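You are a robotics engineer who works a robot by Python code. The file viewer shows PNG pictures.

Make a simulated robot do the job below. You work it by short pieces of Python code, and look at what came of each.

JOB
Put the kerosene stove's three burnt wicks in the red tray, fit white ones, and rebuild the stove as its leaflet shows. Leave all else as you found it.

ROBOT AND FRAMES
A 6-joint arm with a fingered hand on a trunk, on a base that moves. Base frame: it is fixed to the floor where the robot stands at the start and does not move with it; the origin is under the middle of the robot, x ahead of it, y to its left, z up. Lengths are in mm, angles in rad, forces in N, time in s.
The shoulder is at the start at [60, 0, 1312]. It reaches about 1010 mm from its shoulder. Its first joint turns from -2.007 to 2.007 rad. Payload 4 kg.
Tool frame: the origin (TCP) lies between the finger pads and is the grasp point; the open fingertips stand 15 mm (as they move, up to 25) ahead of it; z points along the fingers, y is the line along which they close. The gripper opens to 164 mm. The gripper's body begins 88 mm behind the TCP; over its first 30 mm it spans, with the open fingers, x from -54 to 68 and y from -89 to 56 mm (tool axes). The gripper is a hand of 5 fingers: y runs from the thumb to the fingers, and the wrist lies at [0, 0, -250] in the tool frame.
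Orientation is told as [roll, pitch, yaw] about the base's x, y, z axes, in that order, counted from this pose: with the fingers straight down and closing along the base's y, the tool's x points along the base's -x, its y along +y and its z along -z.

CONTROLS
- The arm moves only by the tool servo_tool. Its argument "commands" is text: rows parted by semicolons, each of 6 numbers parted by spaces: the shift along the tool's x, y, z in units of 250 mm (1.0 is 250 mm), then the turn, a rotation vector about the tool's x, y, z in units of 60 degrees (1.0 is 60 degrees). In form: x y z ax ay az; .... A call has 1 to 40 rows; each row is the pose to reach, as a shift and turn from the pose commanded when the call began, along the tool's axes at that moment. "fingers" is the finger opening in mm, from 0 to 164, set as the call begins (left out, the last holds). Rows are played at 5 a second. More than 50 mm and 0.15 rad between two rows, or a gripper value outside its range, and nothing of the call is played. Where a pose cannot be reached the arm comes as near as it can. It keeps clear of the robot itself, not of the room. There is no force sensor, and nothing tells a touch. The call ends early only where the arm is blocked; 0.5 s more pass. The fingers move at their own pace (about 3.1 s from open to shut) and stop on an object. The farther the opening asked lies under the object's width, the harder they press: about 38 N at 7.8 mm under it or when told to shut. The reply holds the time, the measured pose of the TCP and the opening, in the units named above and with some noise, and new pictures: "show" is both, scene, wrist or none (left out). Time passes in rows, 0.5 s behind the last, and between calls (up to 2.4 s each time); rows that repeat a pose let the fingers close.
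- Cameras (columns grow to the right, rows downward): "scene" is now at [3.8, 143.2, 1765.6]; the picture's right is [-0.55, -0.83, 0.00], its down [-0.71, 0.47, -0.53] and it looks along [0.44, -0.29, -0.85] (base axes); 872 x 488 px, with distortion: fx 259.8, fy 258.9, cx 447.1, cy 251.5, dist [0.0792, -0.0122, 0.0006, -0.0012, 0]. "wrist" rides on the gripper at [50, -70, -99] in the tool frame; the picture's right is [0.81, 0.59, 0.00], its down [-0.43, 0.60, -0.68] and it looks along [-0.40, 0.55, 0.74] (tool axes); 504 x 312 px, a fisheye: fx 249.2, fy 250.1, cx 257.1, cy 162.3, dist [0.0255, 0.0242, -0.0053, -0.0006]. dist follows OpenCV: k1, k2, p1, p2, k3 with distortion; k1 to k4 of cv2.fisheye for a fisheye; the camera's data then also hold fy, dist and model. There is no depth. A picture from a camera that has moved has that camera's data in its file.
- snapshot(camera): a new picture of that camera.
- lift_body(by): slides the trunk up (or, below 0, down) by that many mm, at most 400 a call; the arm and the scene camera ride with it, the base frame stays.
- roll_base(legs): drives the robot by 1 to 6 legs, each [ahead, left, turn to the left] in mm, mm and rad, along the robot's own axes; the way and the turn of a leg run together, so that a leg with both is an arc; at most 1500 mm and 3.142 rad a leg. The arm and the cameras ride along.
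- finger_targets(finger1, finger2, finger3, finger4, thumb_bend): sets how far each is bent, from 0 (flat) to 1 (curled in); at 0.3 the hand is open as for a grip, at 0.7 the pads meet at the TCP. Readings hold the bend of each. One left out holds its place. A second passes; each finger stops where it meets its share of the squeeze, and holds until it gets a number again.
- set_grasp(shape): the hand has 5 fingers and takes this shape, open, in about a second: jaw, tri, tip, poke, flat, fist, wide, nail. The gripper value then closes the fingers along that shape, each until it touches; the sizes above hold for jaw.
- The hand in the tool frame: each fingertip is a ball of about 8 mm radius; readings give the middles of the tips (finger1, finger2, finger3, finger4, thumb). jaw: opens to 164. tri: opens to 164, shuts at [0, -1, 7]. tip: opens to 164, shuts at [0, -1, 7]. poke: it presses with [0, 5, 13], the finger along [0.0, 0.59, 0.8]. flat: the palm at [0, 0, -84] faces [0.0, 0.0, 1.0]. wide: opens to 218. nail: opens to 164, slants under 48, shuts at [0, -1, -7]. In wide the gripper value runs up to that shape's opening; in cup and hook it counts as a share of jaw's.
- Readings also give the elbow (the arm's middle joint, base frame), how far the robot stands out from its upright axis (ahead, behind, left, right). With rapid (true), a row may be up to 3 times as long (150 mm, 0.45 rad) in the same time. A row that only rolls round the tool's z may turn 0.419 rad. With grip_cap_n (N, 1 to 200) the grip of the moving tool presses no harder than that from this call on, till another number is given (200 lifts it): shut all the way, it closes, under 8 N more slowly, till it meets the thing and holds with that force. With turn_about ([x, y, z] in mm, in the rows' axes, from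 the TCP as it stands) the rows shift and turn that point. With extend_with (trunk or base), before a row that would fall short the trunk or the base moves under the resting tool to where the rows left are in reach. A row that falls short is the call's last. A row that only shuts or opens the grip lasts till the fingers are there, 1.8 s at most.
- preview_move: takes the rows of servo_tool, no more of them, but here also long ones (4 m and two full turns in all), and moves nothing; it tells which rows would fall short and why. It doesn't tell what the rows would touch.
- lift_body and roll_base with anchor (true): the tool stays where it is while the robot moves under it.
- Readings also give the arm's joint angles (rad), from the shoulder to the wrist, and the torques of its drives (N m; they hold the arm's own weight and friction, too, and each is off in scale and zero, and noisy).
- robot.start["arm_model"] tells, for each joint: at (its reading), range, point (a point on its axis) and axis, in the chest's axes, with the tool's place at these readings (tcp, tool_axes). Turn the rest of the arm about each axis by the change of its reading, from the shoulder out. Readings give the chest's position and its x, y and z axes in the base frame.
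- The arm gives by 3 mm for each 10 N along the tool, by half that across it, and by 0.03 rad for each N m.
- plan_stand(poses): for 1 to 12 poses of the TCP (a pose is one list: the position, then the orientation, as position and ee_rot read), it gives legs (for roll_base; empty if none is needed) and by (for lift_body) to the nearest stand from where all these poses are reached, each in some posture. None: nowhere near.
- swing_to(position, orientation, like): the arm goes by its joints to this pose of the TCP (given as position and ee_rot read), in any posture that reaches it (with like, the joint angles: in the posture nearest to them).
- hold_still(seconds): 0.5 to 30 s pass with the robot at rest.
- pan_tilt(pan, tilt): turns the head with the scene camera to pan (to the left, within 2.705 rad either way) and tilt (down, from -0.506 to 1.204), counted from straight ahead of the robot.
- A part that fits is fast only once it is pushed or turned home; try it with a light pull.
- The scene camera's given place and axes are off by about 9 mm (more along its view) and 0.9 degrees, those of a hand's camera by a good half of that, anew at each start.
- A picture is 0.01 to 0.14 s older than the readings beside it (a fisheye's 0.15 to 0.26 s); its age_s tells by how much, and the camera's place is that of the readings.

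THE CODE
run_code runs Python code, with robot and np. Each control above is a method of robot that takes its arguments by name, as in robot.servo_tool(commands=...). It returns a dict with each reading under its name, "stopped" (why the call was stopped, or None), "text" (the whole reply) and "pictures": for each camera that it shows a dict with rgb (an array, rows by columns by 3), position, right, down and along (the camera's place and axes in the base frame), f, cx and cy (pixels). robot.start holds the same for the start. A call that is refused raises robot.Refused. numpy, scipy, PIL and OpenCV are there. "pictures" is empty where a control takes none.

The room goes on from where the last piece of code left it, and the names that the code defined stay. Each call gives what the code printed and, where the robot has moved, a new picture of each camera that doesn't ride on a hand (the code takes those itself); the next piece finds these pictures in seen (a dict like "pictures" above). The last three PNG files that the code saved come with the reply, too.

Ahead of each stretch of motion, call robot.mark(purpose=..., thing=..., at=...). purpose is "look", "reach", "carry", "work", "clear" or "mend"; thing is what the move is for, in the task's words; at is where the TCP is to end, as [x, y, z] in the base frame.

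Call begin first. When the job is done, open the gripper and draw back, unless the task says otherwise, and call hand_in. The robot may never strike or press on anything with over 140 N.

Request:
begin()

```text
The code runs in /workdir/runs/start0.
time: 0.0
position: [364.2, -330.2, 1175.0]
ee_rot: [-0.001, 0.0, -0.001]
opening: 164.0
shape: jaw
bend: [0.3, 0.3, 0.3, 0.3, 0.3]
fingertips: [[85.0, -27.9, 7.1], [52.9, 73.1, 7.4], [-52.8, 72.8, 6.7], [-84.1, -28.0, 6.2], [-0.5, -90.4, 7.1]]
joint angles: [0.826, 0.204, 0.0, 2.047, 0.0, 0.89, -2.396]
joint torques: [0.56, -15.77, 0.31, -8.6, 0.08, -0.14, 0.16]
elbow: [133.8, -79.9, 1651.9]
trunk travel left (down, up): [-840.0, 150.0]
robot x, y, heading: [-0.0, -2.8, -0.0]
stands out: [461.0, 308.0, 308.0, 429.0]
chest position: [1.7, 0.2, 1311.0]
chest axes: [[1.0, 0.0, -0.0006], [0.0, 1.0, 0.0002], [0.0006, -0.0002, 1.0]]
head pan, tilt: [-0.588, 1.016]
at 0 s; pictures: scene
```

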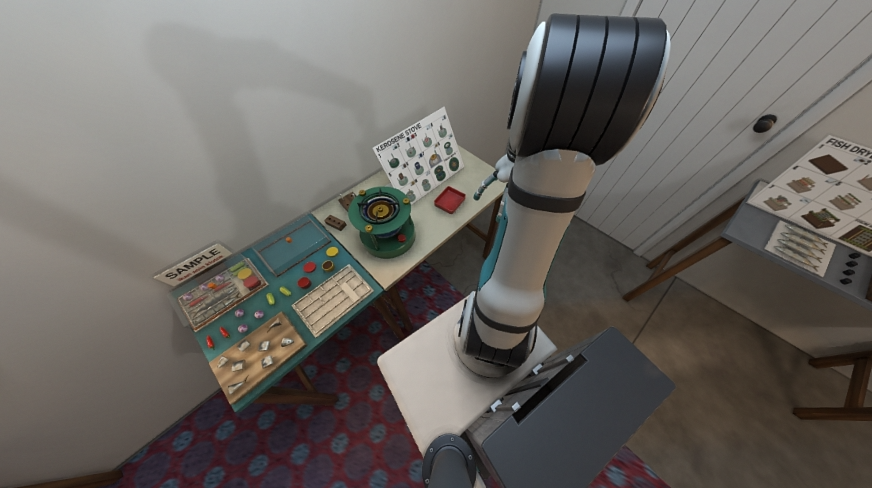

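```python
from PIL import Image
import cv2, json
s=robot.start
print(s.keys())
print(s['text'])
print(s['arm_model'])
p=s['pictures']['scene']
print({k:v for k,v in p.items() if k!='rgb'})
def crop(p,x0,y0,x1,y1,k,name):
    im=Image.fromarray(p['rgb'][y0:y1,x0:x1]).resize((int((x1-x0)*k),int((y1-y0)*k)),Image.LANCZOS); im.save(name)
crop(p,300,90,520,290,5,'a.png')
w=robot.snapshot(camera='wrist')
print(w['text'])
pw=w['pictures']['wrist']
print({k:v for k,v in pw.items() if k!='rgb'})
crop(pw,0,0,504,312,2.5,'w.png')
```

```text
dict_keys(['stopped', 'text', 'time', 'position', 'ee_rot', 'opening', 'shape', 'bend', 'fingertips', 'joint angles', 'joint torques', 'elbow', 'trunk travel left (down, up)', 'robot x, y, heading', 'stands out', 'chest position', 'chest axes', 'head pan, tilt', 'pictures', 'arm_model'])
time: 0.0
position: [364.2, -330.2, 1175.0]
ee_rot: [-0.001, 0.0, -0.001]
opening: 164.0
shape: jaw
bend: [0.3, 0.3, 0.3, 0.3, 0.3]
fingertips: [[85.0, -27.9, 7.1], [52.9, 73.1, 7.4], [-52.8, 72.8, 6.7], [-84.1, -28.0, 6.2], [-0.5, -90.4, 7.1]]
joint angles: [0.826, 0.204, 0.0, 2.047, 0.0, 0.89, -2.396]
joint torques: [0.56, -15.77, 0.31, -8.6, 0.08, -0.14, 0.16]
elbow: [133.8, -79.9, 1651.9]
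trunk travel left (down, up): [-840.0, 150.0]
robot x, y, heading: [-0.0, -2.8, -0.0]
stands out: [461.0, 308.0, 308.0, 429.0]
chest position: [1.7, 0.2, 1311.0]
chest axes: [[1.0, 0.0, -0.0006], [0.0, 1.0, 0.0002], [0.0006, -0.0002, 1.0]]
head pan, tilt: [-0.588, 1.016]
{'at': [0.82624, 0.20385, 0.0, 2.04745, -0.00017, 0.89029, -2.39704], 'range': [[-1.95477, 1.95477], [-0.31416, 2.70526], [0.0, 0.0], [0.03491, 2.56563], [-2.86234, 2.86234], [-1.41372, 1.41372], [-3.00197, 3.00197]], 'point': [[59.2, 0.3, -99.6], [59.2, 0.3, 0.4], [73.6, -15.4, 104.0], [133.2, -80.2, 338.0], [218.0, -172.2, 287.0], [362.9, -329.3, 114.2], [362.9, -329.3, 44.2]], 'axis': [[0.0006, -0.0002, -1.0], [0.7354, 0.6777, 0.0003], [0.0, 0.0, 0.0], [0.7354, 0.6777, 0.0003], [0.5271, -0.5717, -0.6287], [0.7353, 0.6777, 0.0002], [0.0006, -0.0003, -1.0]], 'slides': [False, False, False, False, False, False, False], 'tcp': [363.0, -329.4, -135.9], 'tool_axes': [[-1.0, -0.0001, -0.0006], [-0.0001, 1.0, -0.0003], [0.0006, -0.0003, -1.0]]}
{'position': array([   3.8,  143.2, 1765.6]), 'right': array([-5.548e-01, -8.320e-01,  2.000e-04]), 'down': array([-0.7077,  0.4718, -0.5259]), 'along': array([ 0.4375, -0.2919, -0.8505]), 'f': 259.8, 'cx': 447.1, 'cy': 251.5, 'fy': 258.9, 'dist': array([ 0.0792, -0.0122,  0.0006, -0.0012,  0.    ]), 'model': 'radial', 'age_s': 0.068}
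taken
{'position': array([ 314.1, -399.6, 1274.8]), 'right': array([-0.8085,  0.5886,  0.0016]), 'down': array([0.4331, 0.5929, 0.6789]), 'along': array([ 0.3986,  0.5495, -0.7343]), 'f': 249.2, 'cx': 257.1, 'cy': 162.3, 'fy': 250.1, 'dist': array([ 0.0255,  0.0242, -0.0053, -0.0006]), 'model': 'fisheye', 'age_s': 0.188}
at 0 s; pictures: a.png, w.png
```

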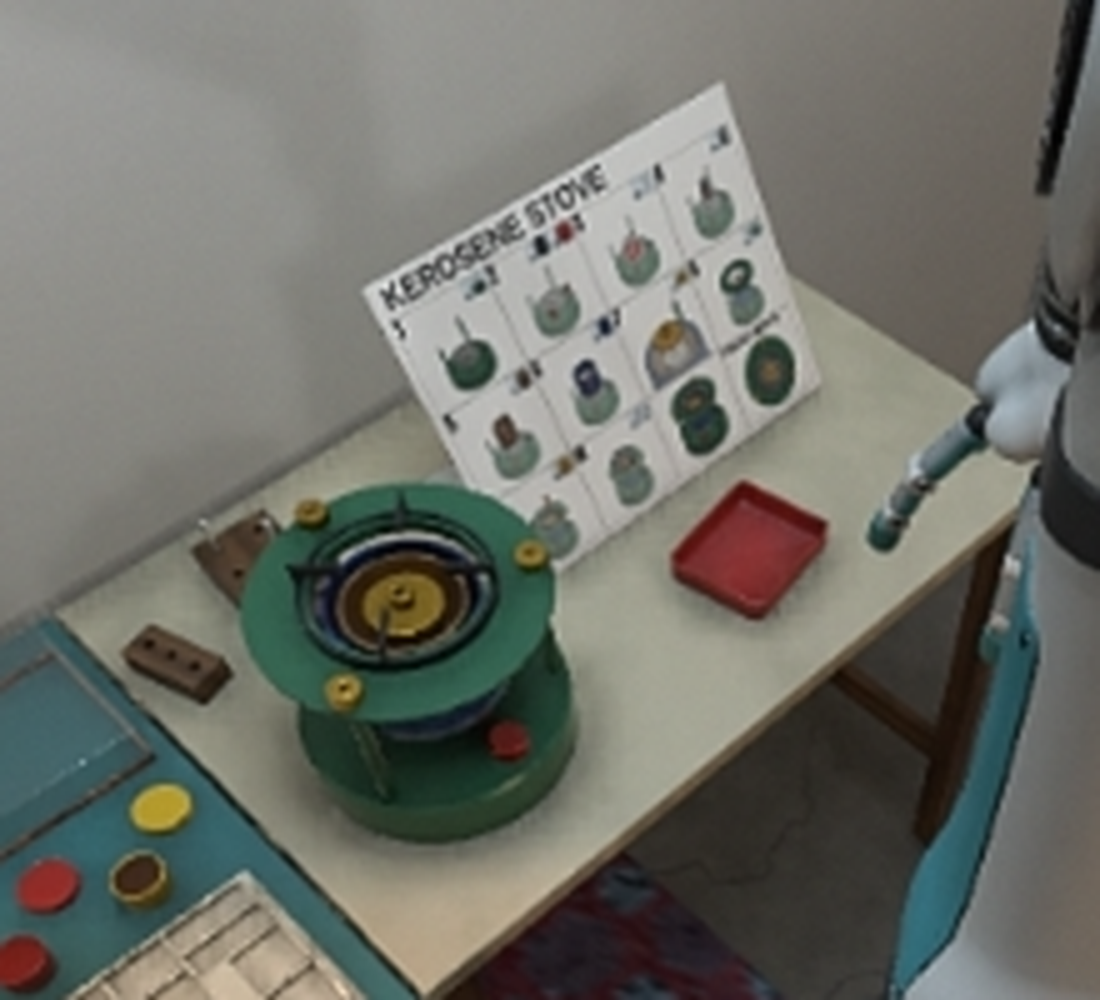

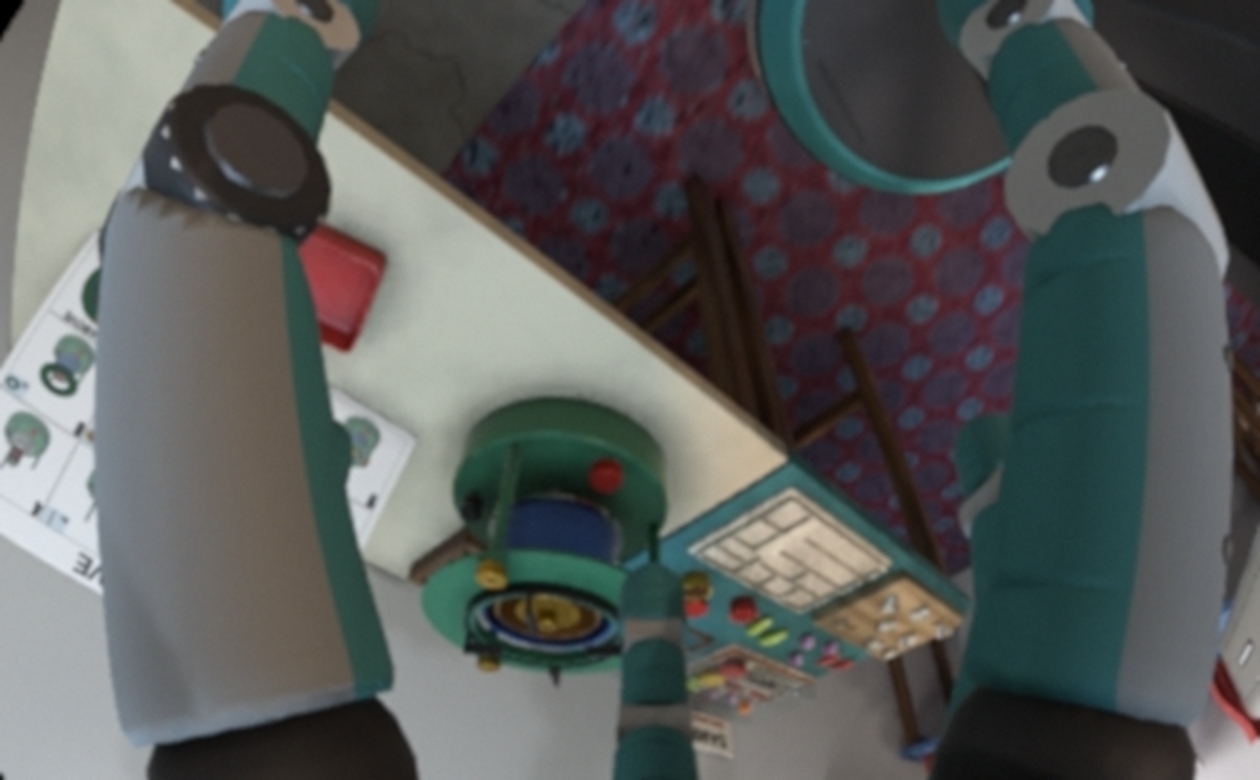

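```python
from scipy.spatial.transform import Rotation as Rot
np.set_printoptions(precision=2,suppress=True)
def K(p): return np.array([[p['f'],0,p['cx']],[0,p['fy'],p['cy']],[0,0,1.]])
def camR(p): return np.array([p['right'],p['down'],p['along']]).T
def ray(p,u,v):
    pt=np.array([[[u,v]]],float)
    if p['model']=='fisheye': x=cv2.fisheye.undistortPoints(pt,K(p),np.array(p['dist'],float))[0,0]
    else: x=cv2.undistortPointsIter(pt,K(p),np.array(p['dist'],float),None,None,(3,100,1e-9))[0,0]
    d=camR(p)@np.array([x[0],x[1],1]); return d/np.linalg.norm(d)
def proj(p,X):
    X=np.atleast_2d(np.array(X,float)); c=(X-p['position'])@camR(p)
    if p['model']=='fisheye':
        r=np.hypot(c[:,0],c[:,1])+1e-12; th=np.arctan2(r,c[:,2]); k=p['dist']
        td=th*(1+k[0]*th**2+k[1]*th**4+k[2]*th**6+k[3]*th**8)
        return np.c_[p['f']*td*c[:,0]/r+p['cx'],p['fy']*td*c[:,1]/r+p['cy']]
    return cv2.projectPoints(c.reshape(-1,1,3),np.zeros(3),np.zeros(3),K(p),np.array(p['dist'],float))[0].reshape(-1,2)
def onz(p,u,v,z):
    d=ray(p,u,v); o=np.array(p['position']); return o+d*(z-o[2])/d[2]
def tri(obs):
    A=np.zeros((3,3));b=np.zeros(3)
    for p,u,v in obs:
        d=ray(p,u,v);M=np.eye(3)-np.outer(d,d);A+=M;b+=M@p['position']
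    X=np.linalg.solve(A,b)
    return X,[np.round(proj(p,X)[0]-[u,v],1) for p,u,v in obs]
p0=p;w0=pw
for n,a,b in [('cap',(508,741),(605,476)),('corner',(422,995),(788,457)),('nutR',(529,553),(491,574)),('nutFar',(311,512),(488,662)),('ctr',(401,596),(546,618)),('trayc',(757,617),(386,256)),('leafl',(553,578),(416,440))]:
    print(n,tri([(p0,300+a[0]/5-.5,90+a[1]/5-.5),(w0,b[0]/2.5-.5,b[1]/2.5-.5)]))
```

```text
cap (array([624.7 , -41.8 , 868.66]), [array([0.3, 0.7]), array([-0.9,  0.9])])
corner (array([489.37, 117.61, 800.98]), [array([0.7, 1. ]), array([-1.1,  1.3])])
nutR (array([ 683.9 , -114.2 ,  999.72]), [array([0.1, 0.6]), array([-0.8,  0.7])])
nutFar (array([ 818.38,    7.86, 1001.13]), [array([-0. , -0.1]), array([ 0.1, -0.1])])
ctr (array([712.48, -14.72, 987.05]), [array([0. , 0.1]), array([-0.2,  0.1])])
trayc (array([ 669.87, -327.89,  788.29]), [array([0.8, 1.6]), array([-2.6,  2.7])])
leafl (array([ 786.68, -172.22,  833.26]), [array([0.4, 1.4]), array([-1.8,  1.7])])
at 0 s; pictures: none, as the robot has not moved
```

```python
def S(a,b): return (300+a/5-.5,90+b/5-.5)
for n,a in [('leaf BR',(820,385)),('leaf Bmid',(560,572)),('tray1',(745,483)),('tray2',(828,525)),('tray3',(757,617)),('tray4',(672,565)),('blockA',(178,660)),('blockB',(235,545)),('tbl FL',(422,995)),('tbl BL',(55,610)),('tbl FR',(1010,525)),('tblB',(410,410)),('tblR',(795,272)),('tblR2',(975,405))]:
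    print(n,onz(p0,*S(*a),795))
for a in [(363,290),(722,82)]:
    for z in [950,1000,1050]: print(a,z,onz(p0,*S(*a),z))
print(robot.preview_move.__doc__)
import inspect
print([m for m in dir(robot) if not m.startswith('_')])
```

```text
leaf BR [ 908.74 -568.21  795.  ]
leaf Bmid [ 830.96 -197.59  795.  ]
tray1 [ 831.43 -417.71  795.  ]
tray2 [ 735.82 -454.76  795.  ]
tray3 [ 675.93 -327.28  795.  ]
tray4 [ 777.89 -294.57  795.  ]
blockA [929.14 151.99 795.  ]
blockB [1036.2    52.09  795.  ]
tbl FL [498.01 118.   795.  ]
tbl BL [1048.02  224.    795.  ]
tbl FR [ 633.2  -606.94  795.  ]
tblB [1117.78 -178.35  795.  ]
tblR [1080.42 -654.94  795.  ]
tblR2 [ 789.67 -688.11  795.  ]
(363, 290) 950 [1112.31 -164.31  950.  ]
(363, 290) 1000 [1044.36 -145.46 1000.  ]
(363, 290) 1050 [ 976.4  -126.61 1050.  ]
(722, 82) 950 [1215.3  -644.38  950.  ]
(722, 82) 1000 [1141.03 -596.1  1000.  ]
(722, 82) 1050 [1066.76 -547.81 1050.  ]
None
['Refused', 'start']
at 0 s; pictures: none, as the robot has not moved
```

```python
def W(a,b): return (a/2.5-.5,b/2.5-.5)
for z in [200,300,400]:
    print(z,[onz(w0,*W(*a),z)[:2] for a in [(758,10),(790,130),(850,180),(920,195),(1005,165)]])
print('foot',[onz(w0,*W(*a),0)[:2] for a in [(695,180),(720,200),(848,332)]])
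print('foot s',[onz(p0,*a,0)[:2] for a in [(487,258),(408,332),(335,400)]])
for z in [1150,1200]: print('chest',[onz(p0,*a,z)[:2] for a in [(378,358),(465,298),(555,350),(430,470)]])
crop(p0,330,130,560,420,4,'a.png')
poses=[[715,-15,1100,0,0,0],[715,-15,870,0,0,0],[1036,52,850,0,0,0],[929,152,850,0,0,0],[755,-375,830,0,0,0],[700,-560,830,0,0,0]]
print(robot.plan_stand(poses=poses)['text'])
```

```text
200 [array([ 236.25, -190.47]), array([299.43,  20.71]), array([249.84, 167.16]), array([140.63, 270.06]), array([-44.75, 302.57])]
300 [array([ 243.49, -209.92]), array([300.8, -18.4]), array([255.82, 114.43]), array([156.77, 207.75]), array([-11.36, 237.24])]
400 [array([ 250.74, -229.38]), array([302.16, -57.5 ]), array([261.8,  61.7]), array([172.91, 145.45]), array([ 22.03, 171.91])]
foot [array([526.57,  82.54]), array([507.7 , 153.73]), array([422.58, 653.19])]
foot s [array([ 688.01, -690.25]), array([530.91, 103.47]), array([431.92, 630.15])]
chest [array([175.55, 210.12]), array([181.47, -29.24]), array([ -26.39, -124.39]), array([-43.52, 210.69])]
chest [array([161.6 , 204.68]), array([167.04, -15.23]), array([ -23.94, -102.66]), array([-39.68, 205.21])]
legs: [[450.0, -300.0, 0.0], [0.0, 0.0, 0.262]]
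by: -100.0
at 0 s; pictures: scene, a.png
```

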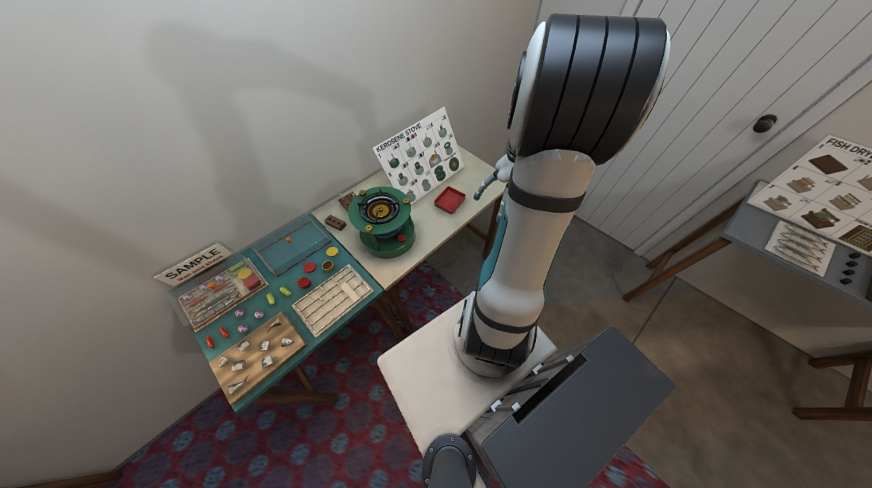

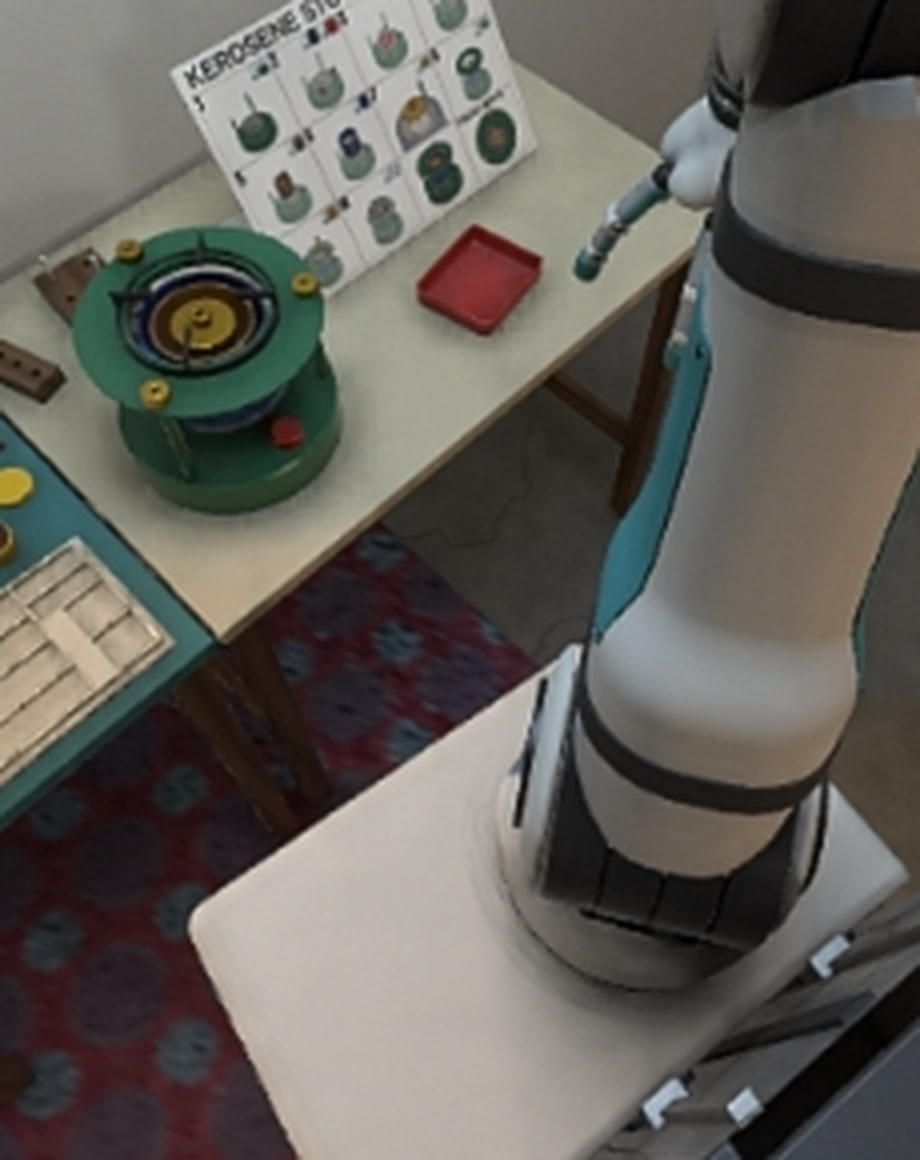

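```python
robot.mark(purpose="look",thing="the stove's leaflet",at=[750,-520,1175])
r=robot.roll_base(legs=[[304,-290,0.19]])
print(r['text'])
p1=r['pictures']['scene']
w1=robot.snapshot(camera='wrist')['pictures']['wrist']
crop(w1,0,0,504,312,2.5,'w.png')
```

```text
time: 2.7
position: [746.5, -508.8, 1174.8]
ee_rot: [0.001, 0.0, 0.184]
opening: 164.0
shape: jaw
bend: [0.3, 0.3, 0.3, 0.3, 0.3]
fingertips: [[85.0, -27.9, 7.1], [52.9, 73.1, 7.4], [-52.8, 72.8, 6.7], [-84.1, -28.0, 6.2], [-0.5, -90.4, 7.1]]
joint angles: [0.827, 0.204, 0.0, 2.047, 0.0, 0.892, -2.398]
joint torques: [-0.35, -14.82, 0.15, -9.29, -0.02, 0.01, 0.09]
elbow: [476.1, -302.7, 1647.3]
trunk travel left (down, up): [-840.0, 150.0]
robot x, y, heading: [331.1, -251.0, 0.184]
stands out: [460.0, 322.0, 308.0, 428.0]
chest position: [329.4, -249.9, 1312.0]
chest axes: [[0.9833, 0.1822, -0.0001], [-0.1822, 0.9833, -0.0004], [0.0001, 0.0004, 1.0]]
head pan, tilt: [-0.588, 1.016]
at 3 s; pictures: scene, w.png
```

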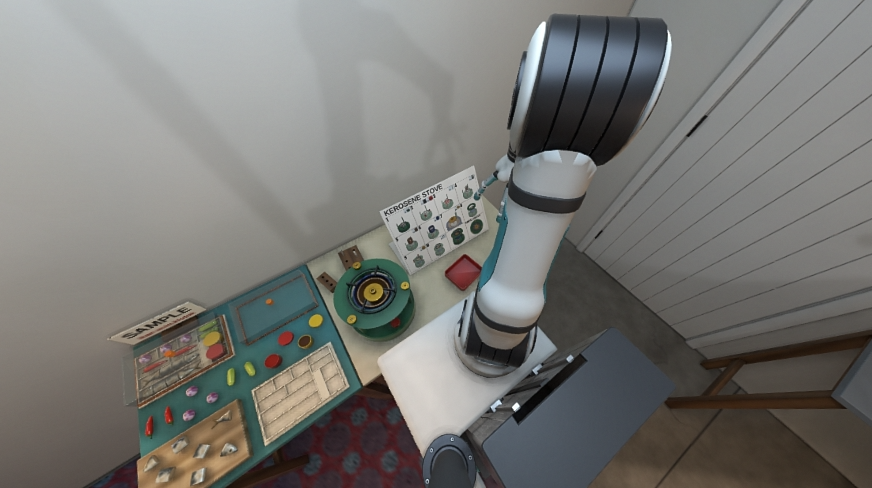

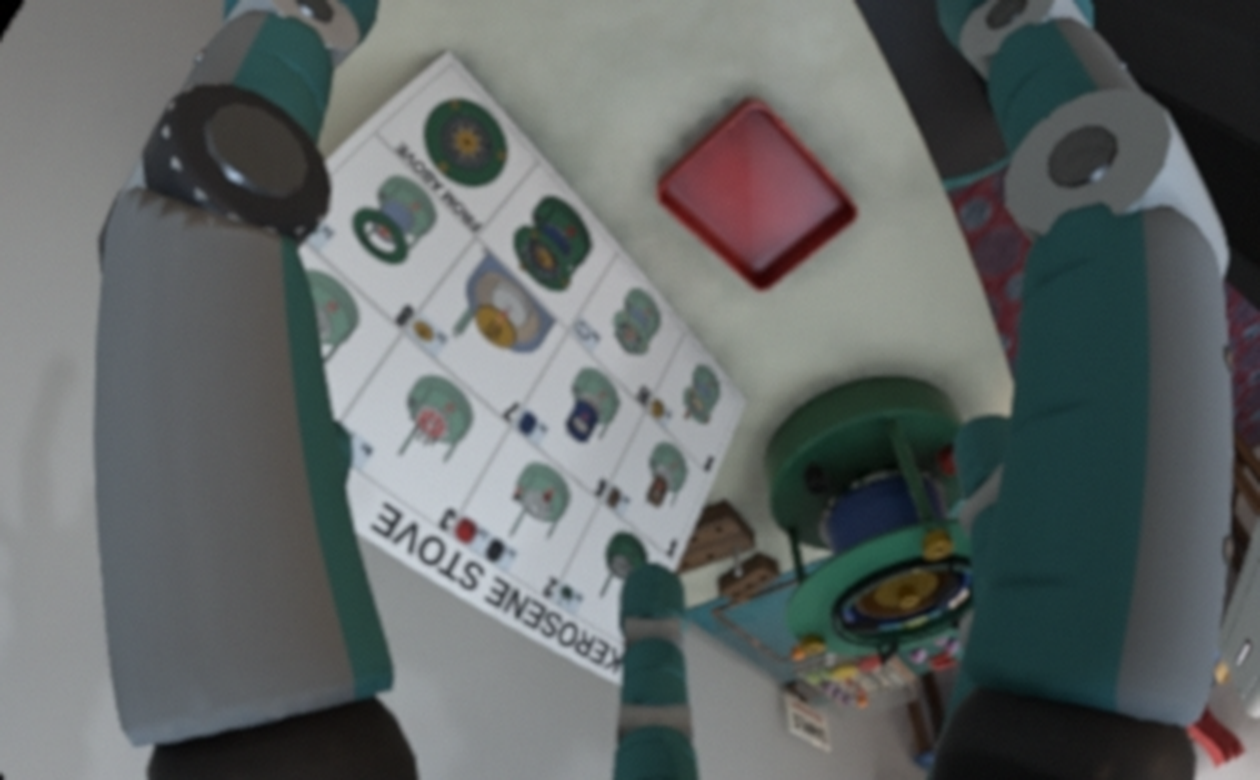

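```python
crop(p1,300,150,510,350,5,'a.png')
def avg(cam,n=6):
    ps=[robot.snapshot(camera=cam)['pictures'][cam] for i in range(n)]
    q=dict(ps[0]); q['rgb']=np.mean([x['rgb'] for x in ps],0).round().astype(np.uint8)
    for k in ['position','right','down','along']: q[k]=np.mean([x[k] for x in ps],0)
    return q
p1=avg('scene'); w1=avg('wrist')
crop(p1,300,150,510,350,5,'a.png')
print(w1['position'],p1['position'])
```

```text
[ 709.6 -586.9 1274.3] [ 305.4 -107.9 1765.5]
at 3 s; pictures: a.png
```

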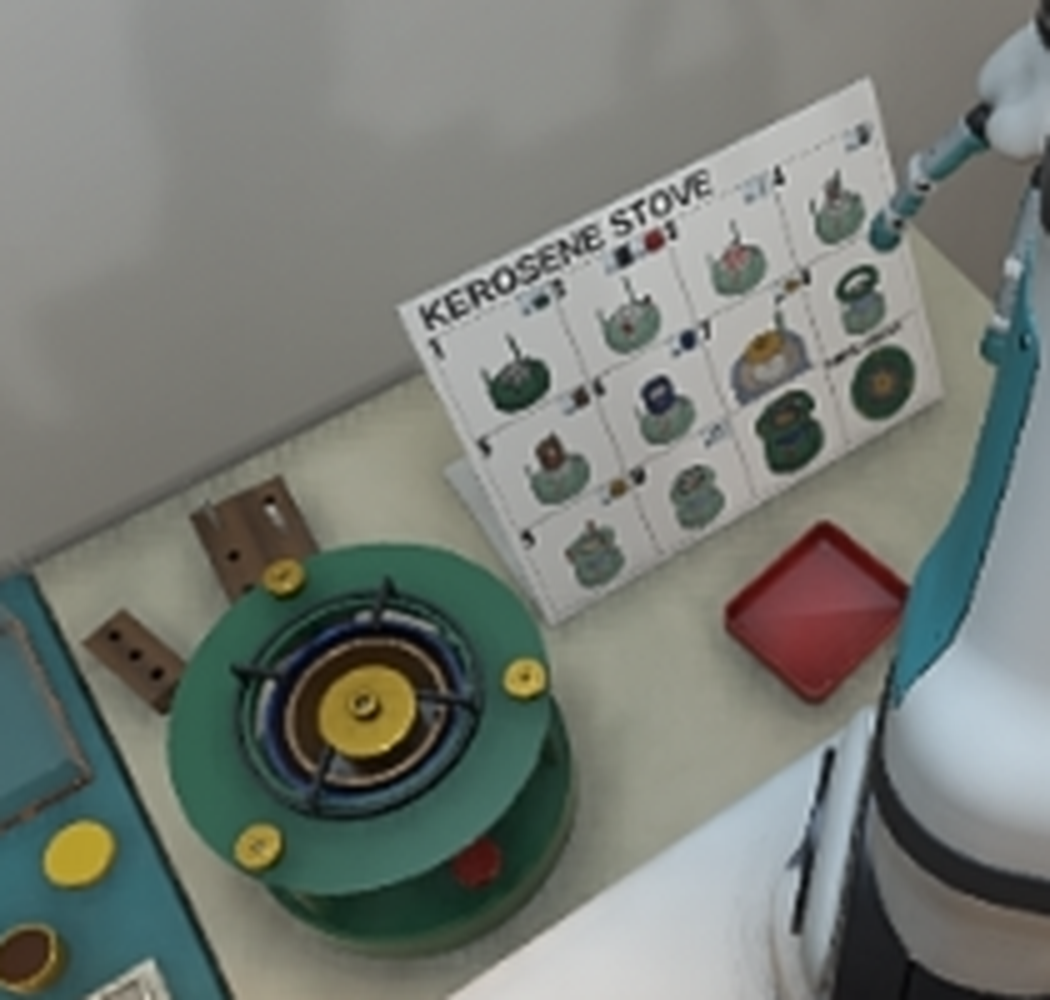

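```python
def S1(a,b): return (300+a/5-.5,150+b/5-.5)
L={}
L['TL']=tri([(p0,*S(363,290)),(p1,*S1(399,307))])
L['TR']=tri([(p0,*S(722,82)),(p1,*S1(867,77))])
L['BR']=tri([(p0,*S(820,385)),(p1,*S1(944,398)),(w1,*W(448,52))])
L['BL']=tri([(p1,*S1(552,625)),(w0,*W(416,440)),(w1,*W(745,402))])
L['nutR']=tri([(p0,*S(529,553)),(w0,*W(491,574)),(p1,*S1(524,678)),(w1,*W(936,543))])
L['nutF']=tri([(p0,*S(311,512)),(w0,*W(488,662)),(p1,*S1(284,577)),(w1,*W(808,648))])
L['nutN']=tri([(p0,*S(344,690)),(p1,*S1(258,846))])
L['K']=tri([(p0,*S(385,298)),(p1,*S1(428,318)),(w1,*W(612,655))])
L['tray1']=tri([(p0,*S(745,483)),(p1,*S1(822,522)),(w1,*W(660,190))])
L['tray4']=tri([(p0,*S(672,565)),(p1,*S1(726,615)),(w1,*W(762,288))])
for k,v in L.items(): print(k,v)
```

```text
TL (array([ 960.25, -125.38, 1058.45]), [array([0.9, 0.4]), array([-1. , -0.5])])
TR (array([1026.24, -524.25, 1075.85]), [array([0.5, 0.1]), array([-0.6, -0.2])])
BR (array([ 889.38, -568.28,  800.5 ]), [array([2.1, 1.2]), array([0.7, 0.2]), array([-3.4,  7.9])])
BL (array([ 803.33, -159.58,  808.19]), [array([0.8, 0.8]), array([0.2, 0.2]), array([-1.2,  1.2])])
nutR (array([ 673.69, -117.93, 1005.24]), [array([2.1, 0.9]), array([0.8, 0.8]), array([-0.2,  0.7]), array([-3.1,  2.8])])
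nutF (array([ 810.74,    4.93, 1005.1 ]), [array([1.2, 0.1]), array([1. , 0.3]), array([-0.9, -0.4]), array([-0.7, -0.1])])
nutN (array([640.61,  59.6 , 998.88]), [array([0.9, 0.3]), array([-1.1, -0.4])])
K (array([ 955.76, -141.52, 1043.58]), [array([1.4, 1.2]), array([-1.1, -0.4]), array([-0.9,  1.4])])
tray1 (array([ 793.81, -401.43,  826.99]), [array([1.5, 1.1]), array([1.5, 1. ]), array([-4.2,  7.4])])
tray4 (array([ 747.89, -287.05,  824.31]), [array([1.7, 0.4]), array([-0.1,  1.1]), array([-3.,  4.])])
at 3 s; pictures: none, as the robot has not moved
```

```python
R0=np.diag([-1.,1,-1])
def RM(roll=0,pitch=0,yaw=0): return Rot.from_euler('xyz',[roll,pitch,yaw]).as_matrix()@R0
def rpy(R): return Rot.from_matrix(R@R0).as_euler('xyz')
def RZ(yawdeg): return RM(0,0,np.radians(yawdeg))
def rv(v): return Rot.from_rotvec(v).as_matrix()
ST={'P':np.array(r['position'],float),'R':RM(*r['ee_rot']),'r':r}
def mk_rows(wps,v=42,w=0.125,ease=True,P=None,R=None):
    # wps: (pos,R[,v]) ; returns absolute poses, one per row
    P=ST['P'] if P is None else P; R=ST['R'] if R is None else R
    segs=[]
    for q in wps:
        P2=np.array(q[0],float); R2=R if q[1] is None else q[1]; vv=q[2] if len(q)>2 else v
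        d=Rot.from_matrix(R2@R.T).as_rotvec()
        loc=R.T@d
        ww=0.33 if (np.linalg.norm(loc[:2])<1e-3 and np.linalg.norm(P2-P)<1e-3) else w
        T=max(np.linalg.norm(P2-P)/vv,np.linalg.norm(d)/ww,1e-6)
        segs.append((P,R,P2,d,T)); P,R=P2,R2
    Tt=sum(s[4] for s in segs)
    if ease and Tt>2:
        n=int(np.ceil(Tt+1.5)); wt=np.ones(n); wt[0]=.55; wt[-1]=.35; wt[-2]=.75
    else:
        n=max(1,int(np.ceil(Tt-1e-6))); wt=np.ones(n)
    ts=np.cumsum(wt)/wt.sum()*Tt
    out=[]
    for t in ts:
        for i,s in enumerate(segs):
            if t<=s[4]+1e-9 or i==len(segs)-1:
                a=min(1,t/s[4]); out.append((s[0]+a*(s[2]-s[0]),rv(a*s[3])@s[1])); break
            t-=s[4]
    return out
def rows_txt(poses):
    P,R=ST['P'],ST['R']
    return '; '.join(' '.join('%.5f'%x for x in np.r_[R.T@(p-P)/250,Rot.from_matrix(R.T@q).as_rotvec()/(np.pi/3)]) for p,q in poses)
def report(r):
    ST['r']=r
    Pm=np.array(r['position']);Rm=RM(*r['ee_rot'])
    print('t',r['time'],'pos',Pm,'rpy',np.degrees(r['ee_rot']).round(1),'err',(Pm-ST['P']).round(1),np.degrees(Rot.from_matrix(Rm@ST['R'].T).as_rotvec()).round(1),'open',r['opening'],'stop',r['stopped'])
    print('   q',r['joint angles'],'tau',r['joint torques'])
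def play(poses,**kw):
    r=None
    for i in range(0,len(poses),40):
        ch=poses[i:i+40]
        r=robot.servo_tool(commands=rows_txt(ch),**kw)
        ST['P'],ST['R']=ch[-1]
        report(r)
        if r['stopped']:
            print(r['text']); ST['P']=np.array(r['position'],float); ST['R']=RM(*r['ee_rot']); raise RuntimeError('stopped')
    return r
def move(wps,v=42,w=0.125,ease=True,**kw): return play(mk_rows(wps,v,w,ease),**kw)
def prev(wps):
    t=robot.preview_move(commands=rows_txt(mk_rows(wps)[:40]))['text']; print(t)
CAM=np.array([50,-70,-99.])
Rt=RM(*robot.start['ee_rot']); RC=Rt.T@camR(w0)   # camera axes in tool
print(RC)
nL=np.array([-0.84,-0.17,0.515]); nL/=np.linalg.norm(nL)
def lookpose(target,dirn,dist):
    al=np.array(dirn,float); al/=np.linalg.norm(al)
    rt=np.cross([0,0,1.],al); rt/=np.linalg.norm(rt)   # upside-down picture
    dn=np.cross(al,rt)
    R=np.array([rt,dn,al]).T@RC.T
    R=Rot.from_matrix(R).as_matrix()
    return np.array(target)-al*dist-R@CAM,R
BL=np.array([805,-162,805.]);BR=np.array([885,-565,805.]);TL=np.array([955,-128,1060.])
def leaf(u,v): return BL+u*(BR-BL)+v*(TL-BL)
Pa,Ra=lookpose(leaf(.75,.42),-nL+[0,0,-.1],245)
print(Pa,np.degrees(rpy(Ra)))
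tips=np.array(r['fingertips'])
print([ (Pa+Ra@t-BL)@nL for t in tips],[(Pa+Ra@t) for t in tips])
prev([(Pa,Ra)])
```

```text
[[ 0.81 -0.43 -0.4 ]
 [ 0.59  0.59  0.55]
 [-0.   -0.68  0.73]]
[ 834.82 -468.34  975.14] [  9.3   -6.85 -43.13]
[np.float64(163.23206406897276), np.float64(88.87025118031961), np.float64(43.8727151819226), np.float64(90.86905152703301), np.float64(163.61781061406856)] [array([ 756.19, -430.84,  953.56]), array([ 846.23, -378.55,  973.31]), array([ 922.49, -450.54,  986.56]), array([ 878.48, -545.73,  974.6 ]), array([ 776.86, -534.72,  953.73])]
every row is in reach
fingertips at the last pose, as now bent (base frame): [[756.0, -431.0, 954.0], [846.0, -379.0, 974.0], [923.0, -451.0, 987.0], [879.0, -546.0, 975.0], [776.0, -534.0, 955.0]]
at 3 s; pictures: scene
```

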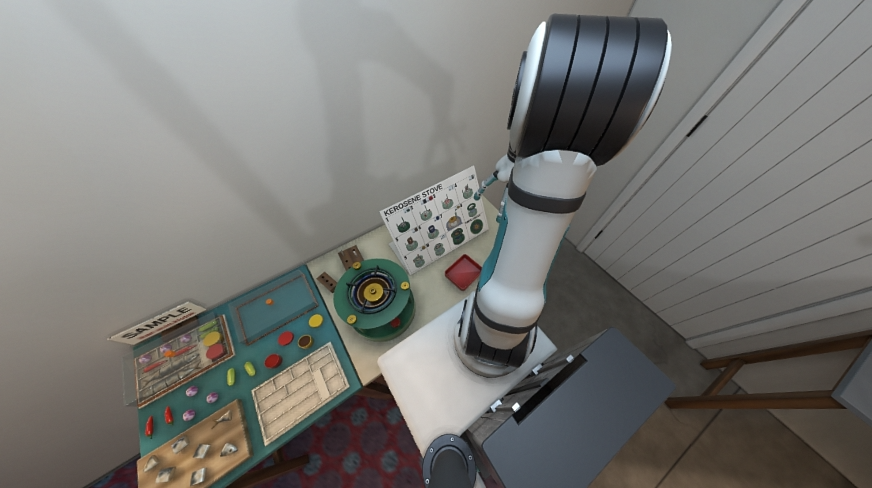

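```python
robot.mark(purpose="look",thing="the stove's leaflet",at=list(Pa))
r=move([(Pa,Ra)])
wa=avg('wrist',8)
def rect(p,O,U,V,w,h,k):
    # plane picture: origin O (top-left), unit vectors U (right), V (down), size w,h mm, k px/mm
    xs,ys=np.meshgrid(np.arange(int(w*k))/k,np.arange(int(h*k))/k)
    X=np.array(O)+xs.reshape(-1,1)*U+ys.reshape(-1,1)*V
    uv=proj(p,X).astype(np.float32).reshape(xs.shape+(2,))
    return cv2.remap(p['rgb'],uv[...,0],uv[...,1],cv2.INTER_LANCZOS4)
def sharp(im,s=3,a=1.2):
    f=im.astype(np.float32); return np.clip(f+a*(f-cv2.GaussianBlur(f,(0,0),s)),0,255).astype(np.uint8)
Ul=(BR-BL)/np.linalg.norm(BR-BL); Vl=(BL-TL)/np.linalg.norm(BL-TL)
im=rect(wa,TL+Ul*150-Vl*10,Ul,Vl,290,320,4)
Image.fromarray(sharp(im,5)).save('a.png')
crop(wa,0,0,504,312,2.5,'w.png')
```

```text
t 5.6 pos [ 836.3 -469.   975.9] rpy [  9.1  -6.5 -43.4] err [ 1.5 -0.7  0.8] [ 0.1  0.4 -0.3] open 164.0 stop None
   q [0.721, 0.663, 0.0, 2.014, 0.398, 0.342, -1.728] tau [-0.03, -20.88, -0.25, -5.79, 0.3, -0.31, 0.01]
at 6 s; pictures: scene, a.png, w.png
```

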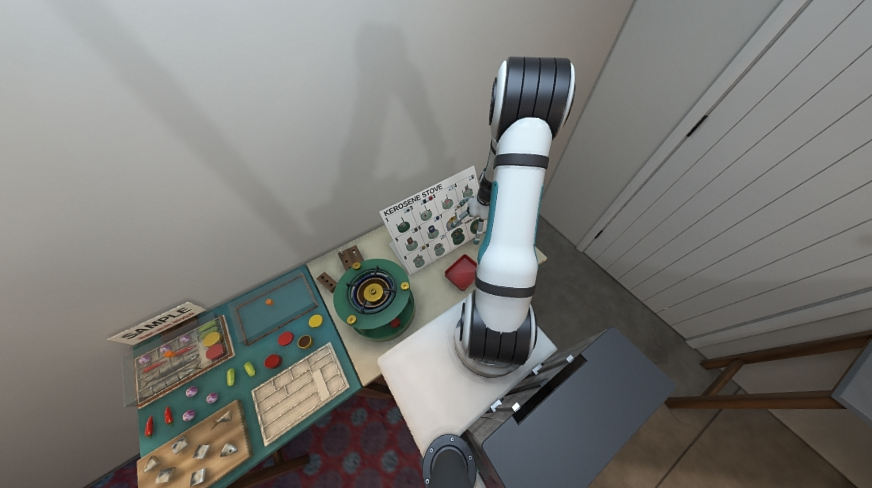

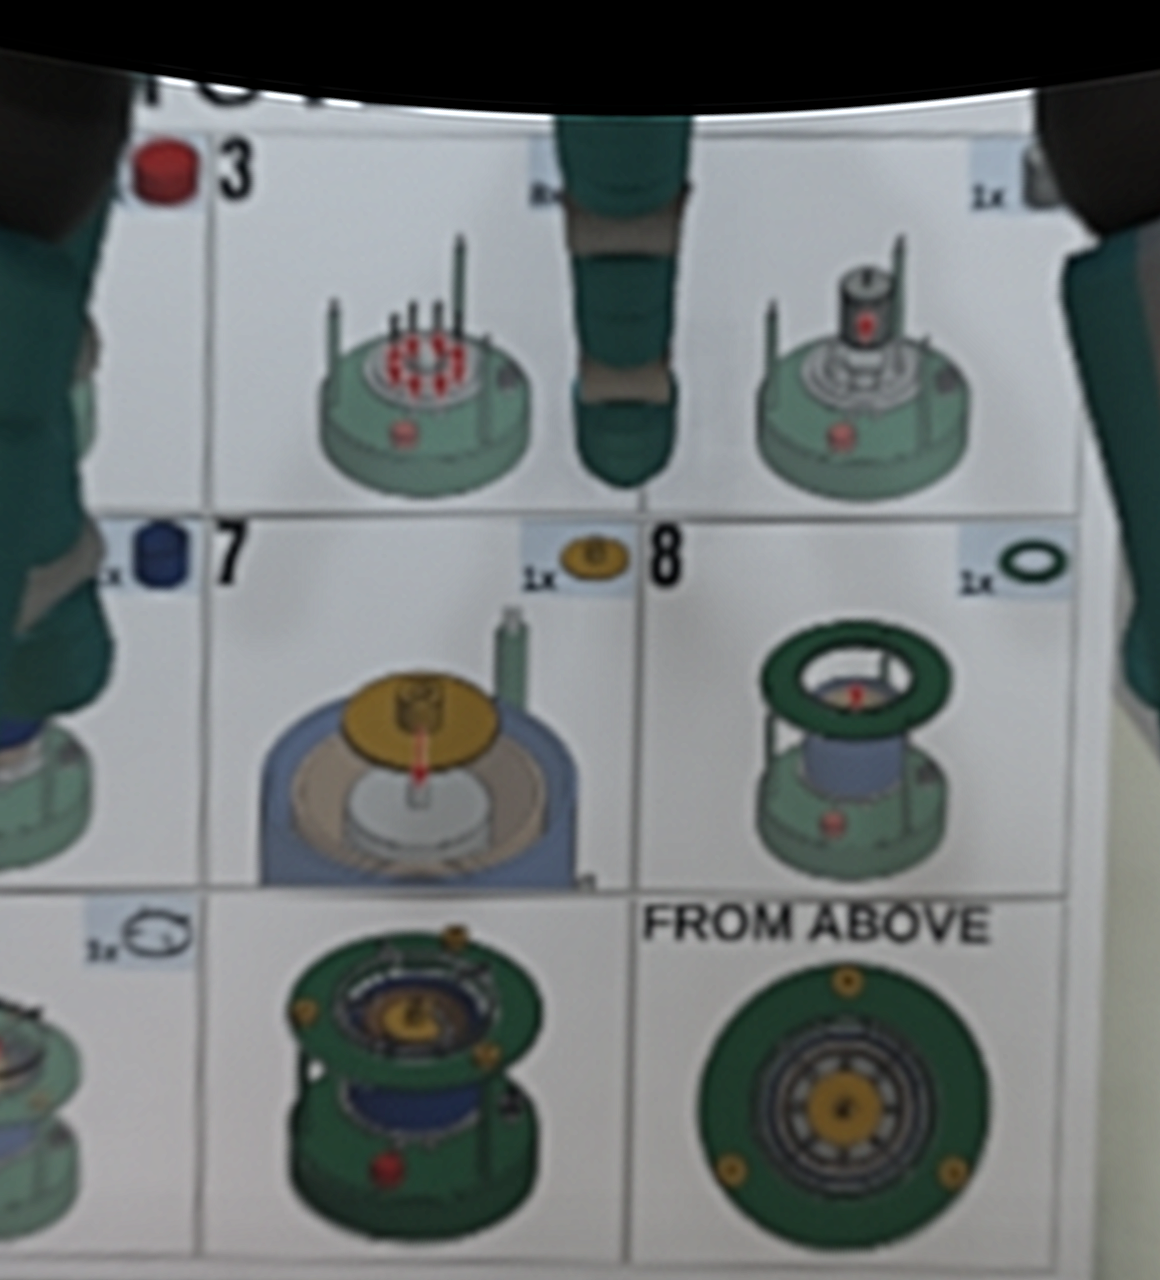

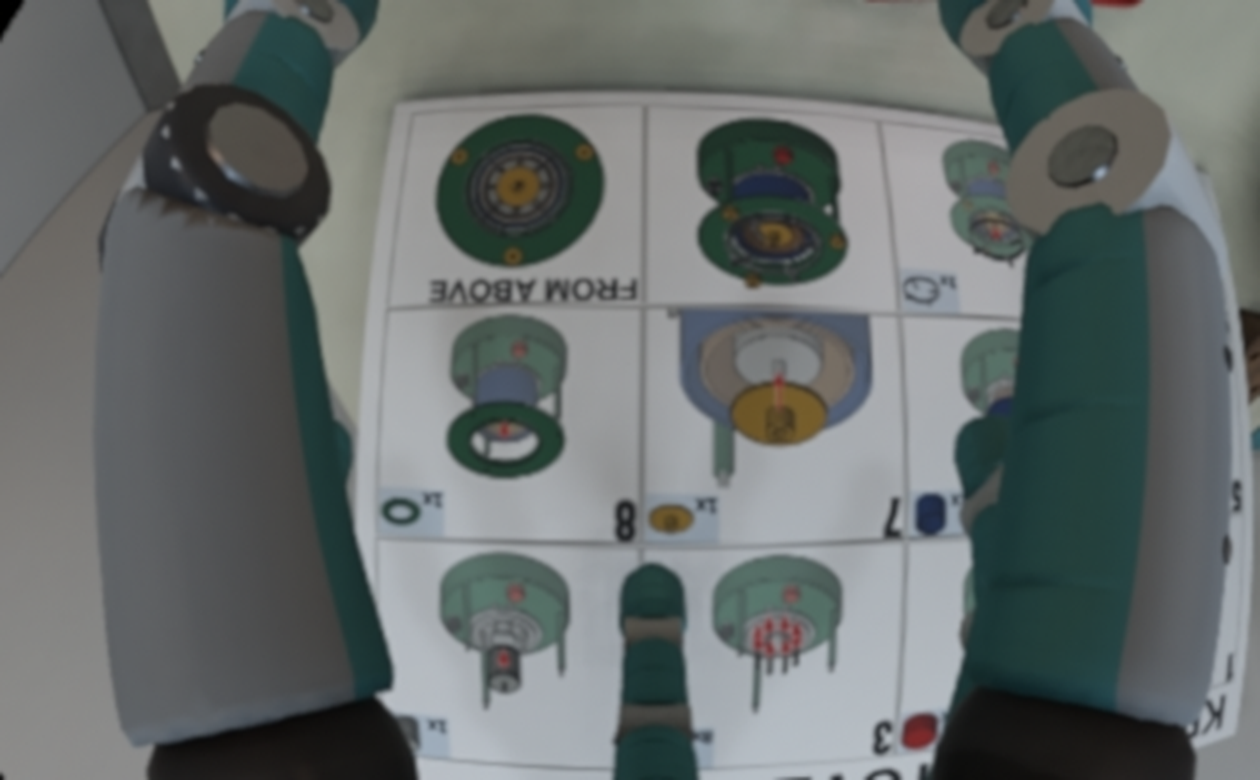

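```python
Pb,Rb=lookpose(leaf(.27,.46),-nL+[0,0,-.1],245)
robot.mark(purpose="look",thing="the stove's leaflet",at=list(Pb))
r=move([(Pb,Rb)])
wb=avg('wrist',8)
im=rect(wb,TL-Ul*20-Vl*10,Ul,Vl,290,320,4)
Image.fromarray(sharp(im,5)).save('a.png')
crop(wb,0,0,504,312,2.5,'w.png')
```

```text
t 7.9 pos [ 803.3 -271.9  985.4] rpy [  9.   -6.5 -43.4] err [0.9 1.6 0.1] [-0.   0.4 -0.3] open 164.0 stop None
   q [0.298, 0.501, 0.0, 2.318, 0.41, 0.147, -1.34] tau [0.53, -16.93, 0.02, -4.76, 0.22, -0.21, 0.03]
at 8 s; pictures: scene, a.png, w.png
```

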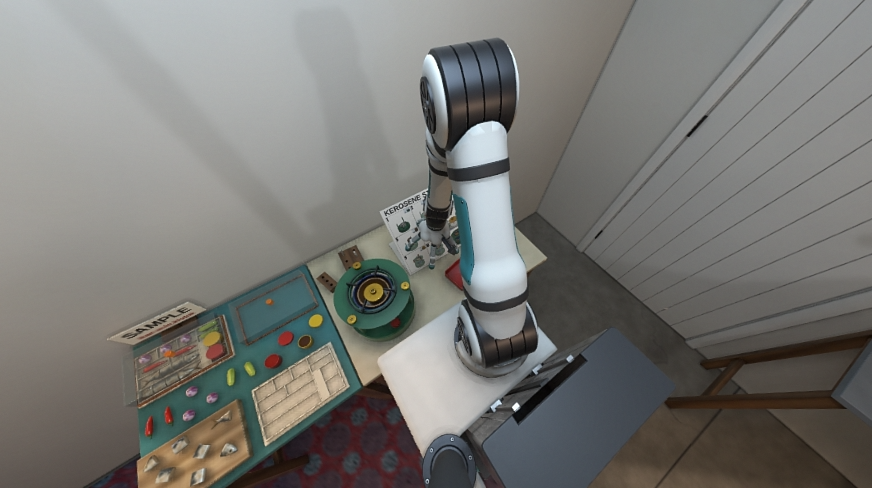

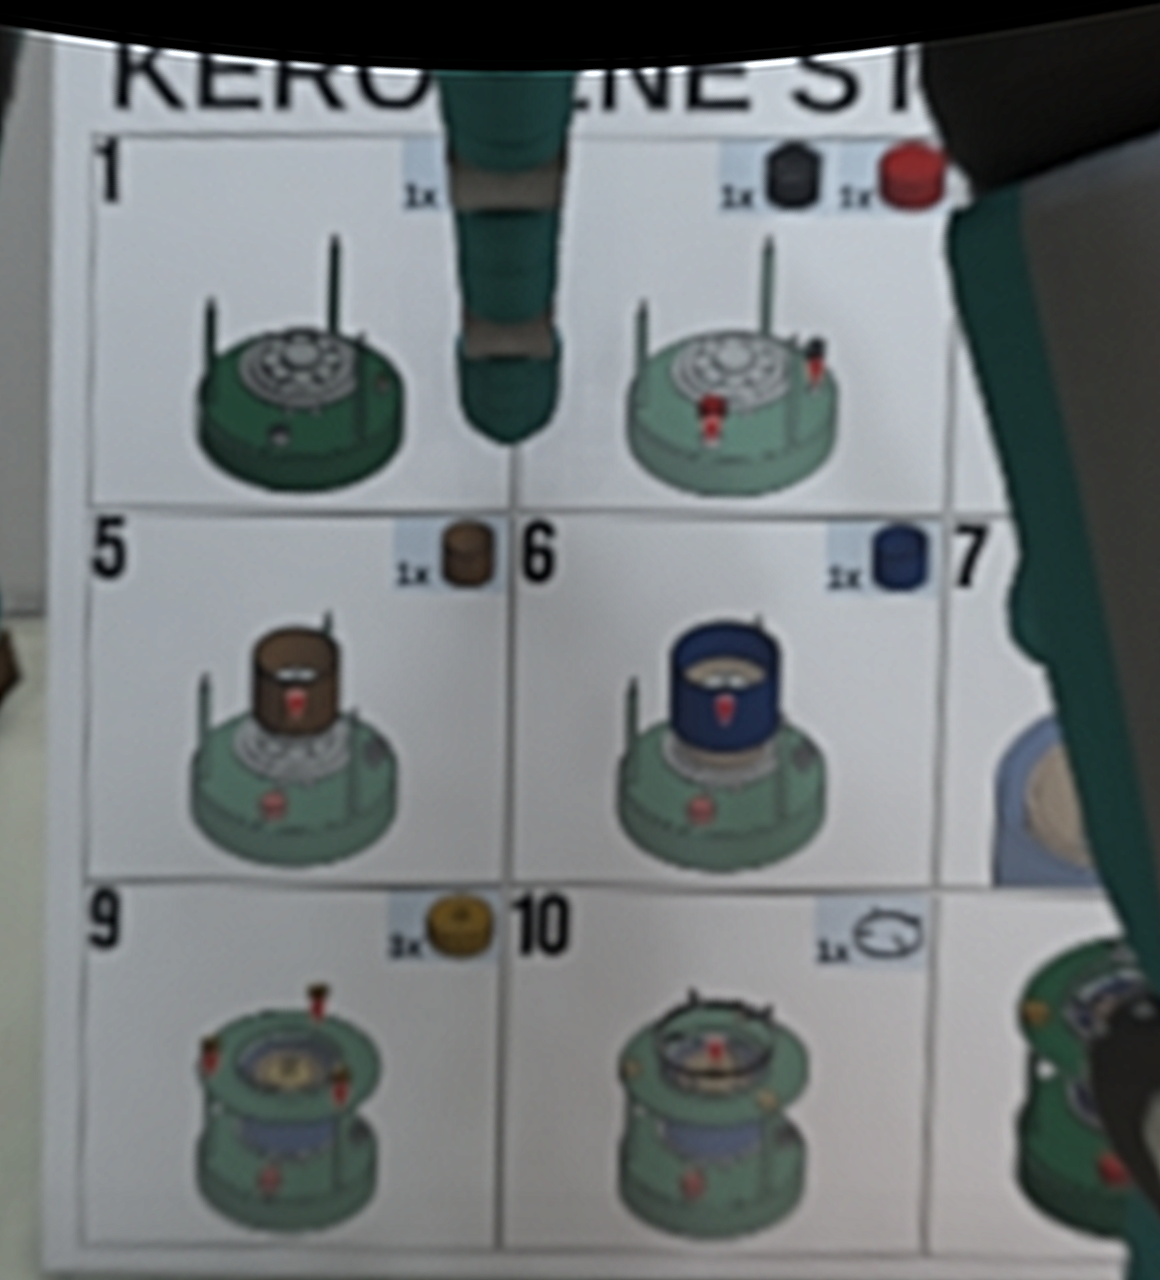

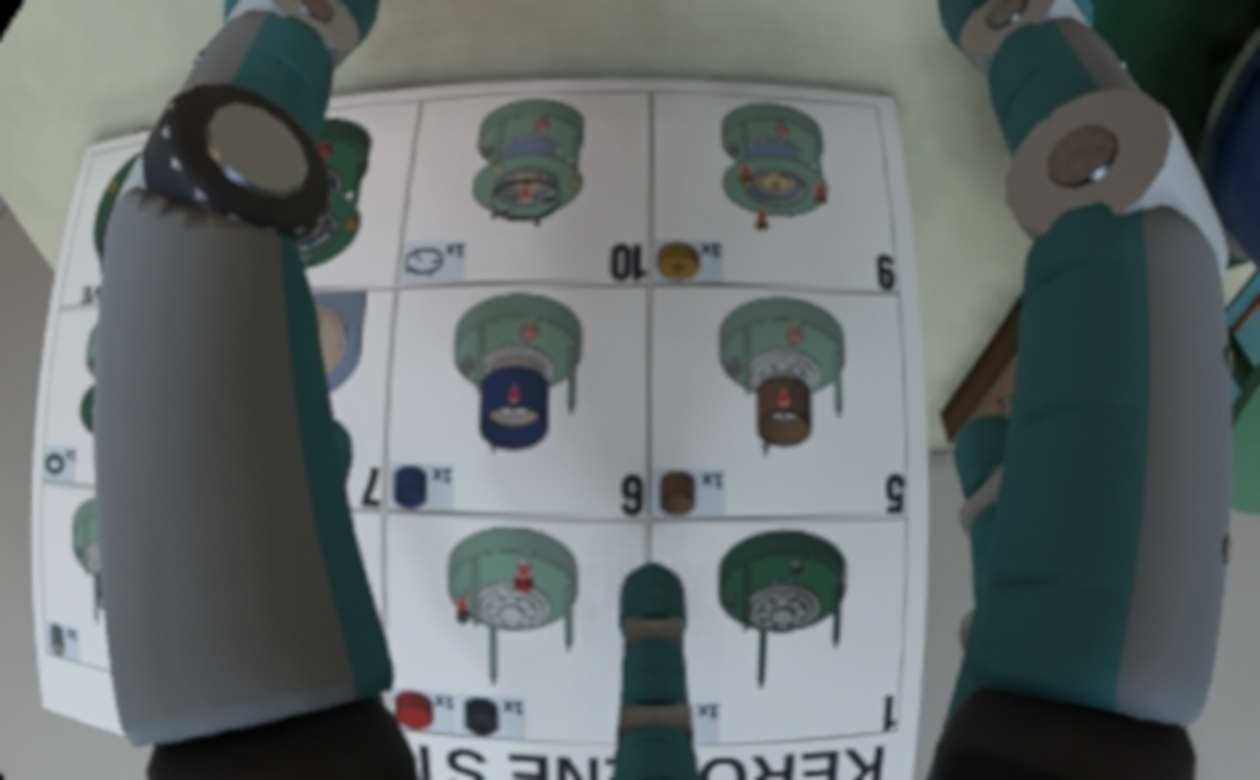

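```python
p2=avg('scene',8)
from PIL import ImageDraw
def topmap(p,z,x0,x1,y0,y1,k,grid=100,name=None,sh=0,pts=None):
    # up = +x, left = +y
    im=rect(p,[x1,y1,z],np.array([0,-1.,0]),np.array([-1.,0,0]),y1-y0,x1-x0,k)
    if sh: im=sharp(im,sh)
    I=Image.fromarray(im); d=ImageDraw.Draw(I)
    if grid:
        for x in np.arange(np.ceil(x0/grid)*grid,x1,grid):
            d.text((2,(x1-x)*k),str(int(x)),fill=(255,255,0))
            for y in np.arange(np.ceil(y0/grid)*grid,y1,grid):
                u,v=(y1-y)*k,(x1-x)*k; d.line([u-3,v,u+3,v],fill=(255,255,0)); d.line([u,v-3,u,v+3],fill=(255,255,0))
        for y in np.arange(np.ceil(y0/grid)*grid,y1,grid): d.text(((y1-y)*k,2),str(int(y)),fill=(255,255,0))
    if name: I.save(name)
    return I
topmap(p2,803,400,1250,-850,300,1.1,name='a.png')
topmap(p0,803,400,1250,-850,300,1.1,name='b.png')
topmap(w1,803,400,1250,-850,300,1.1,name='c.png')
```

```text
at 8 s; pictures: a.png, b.png, c.png
```

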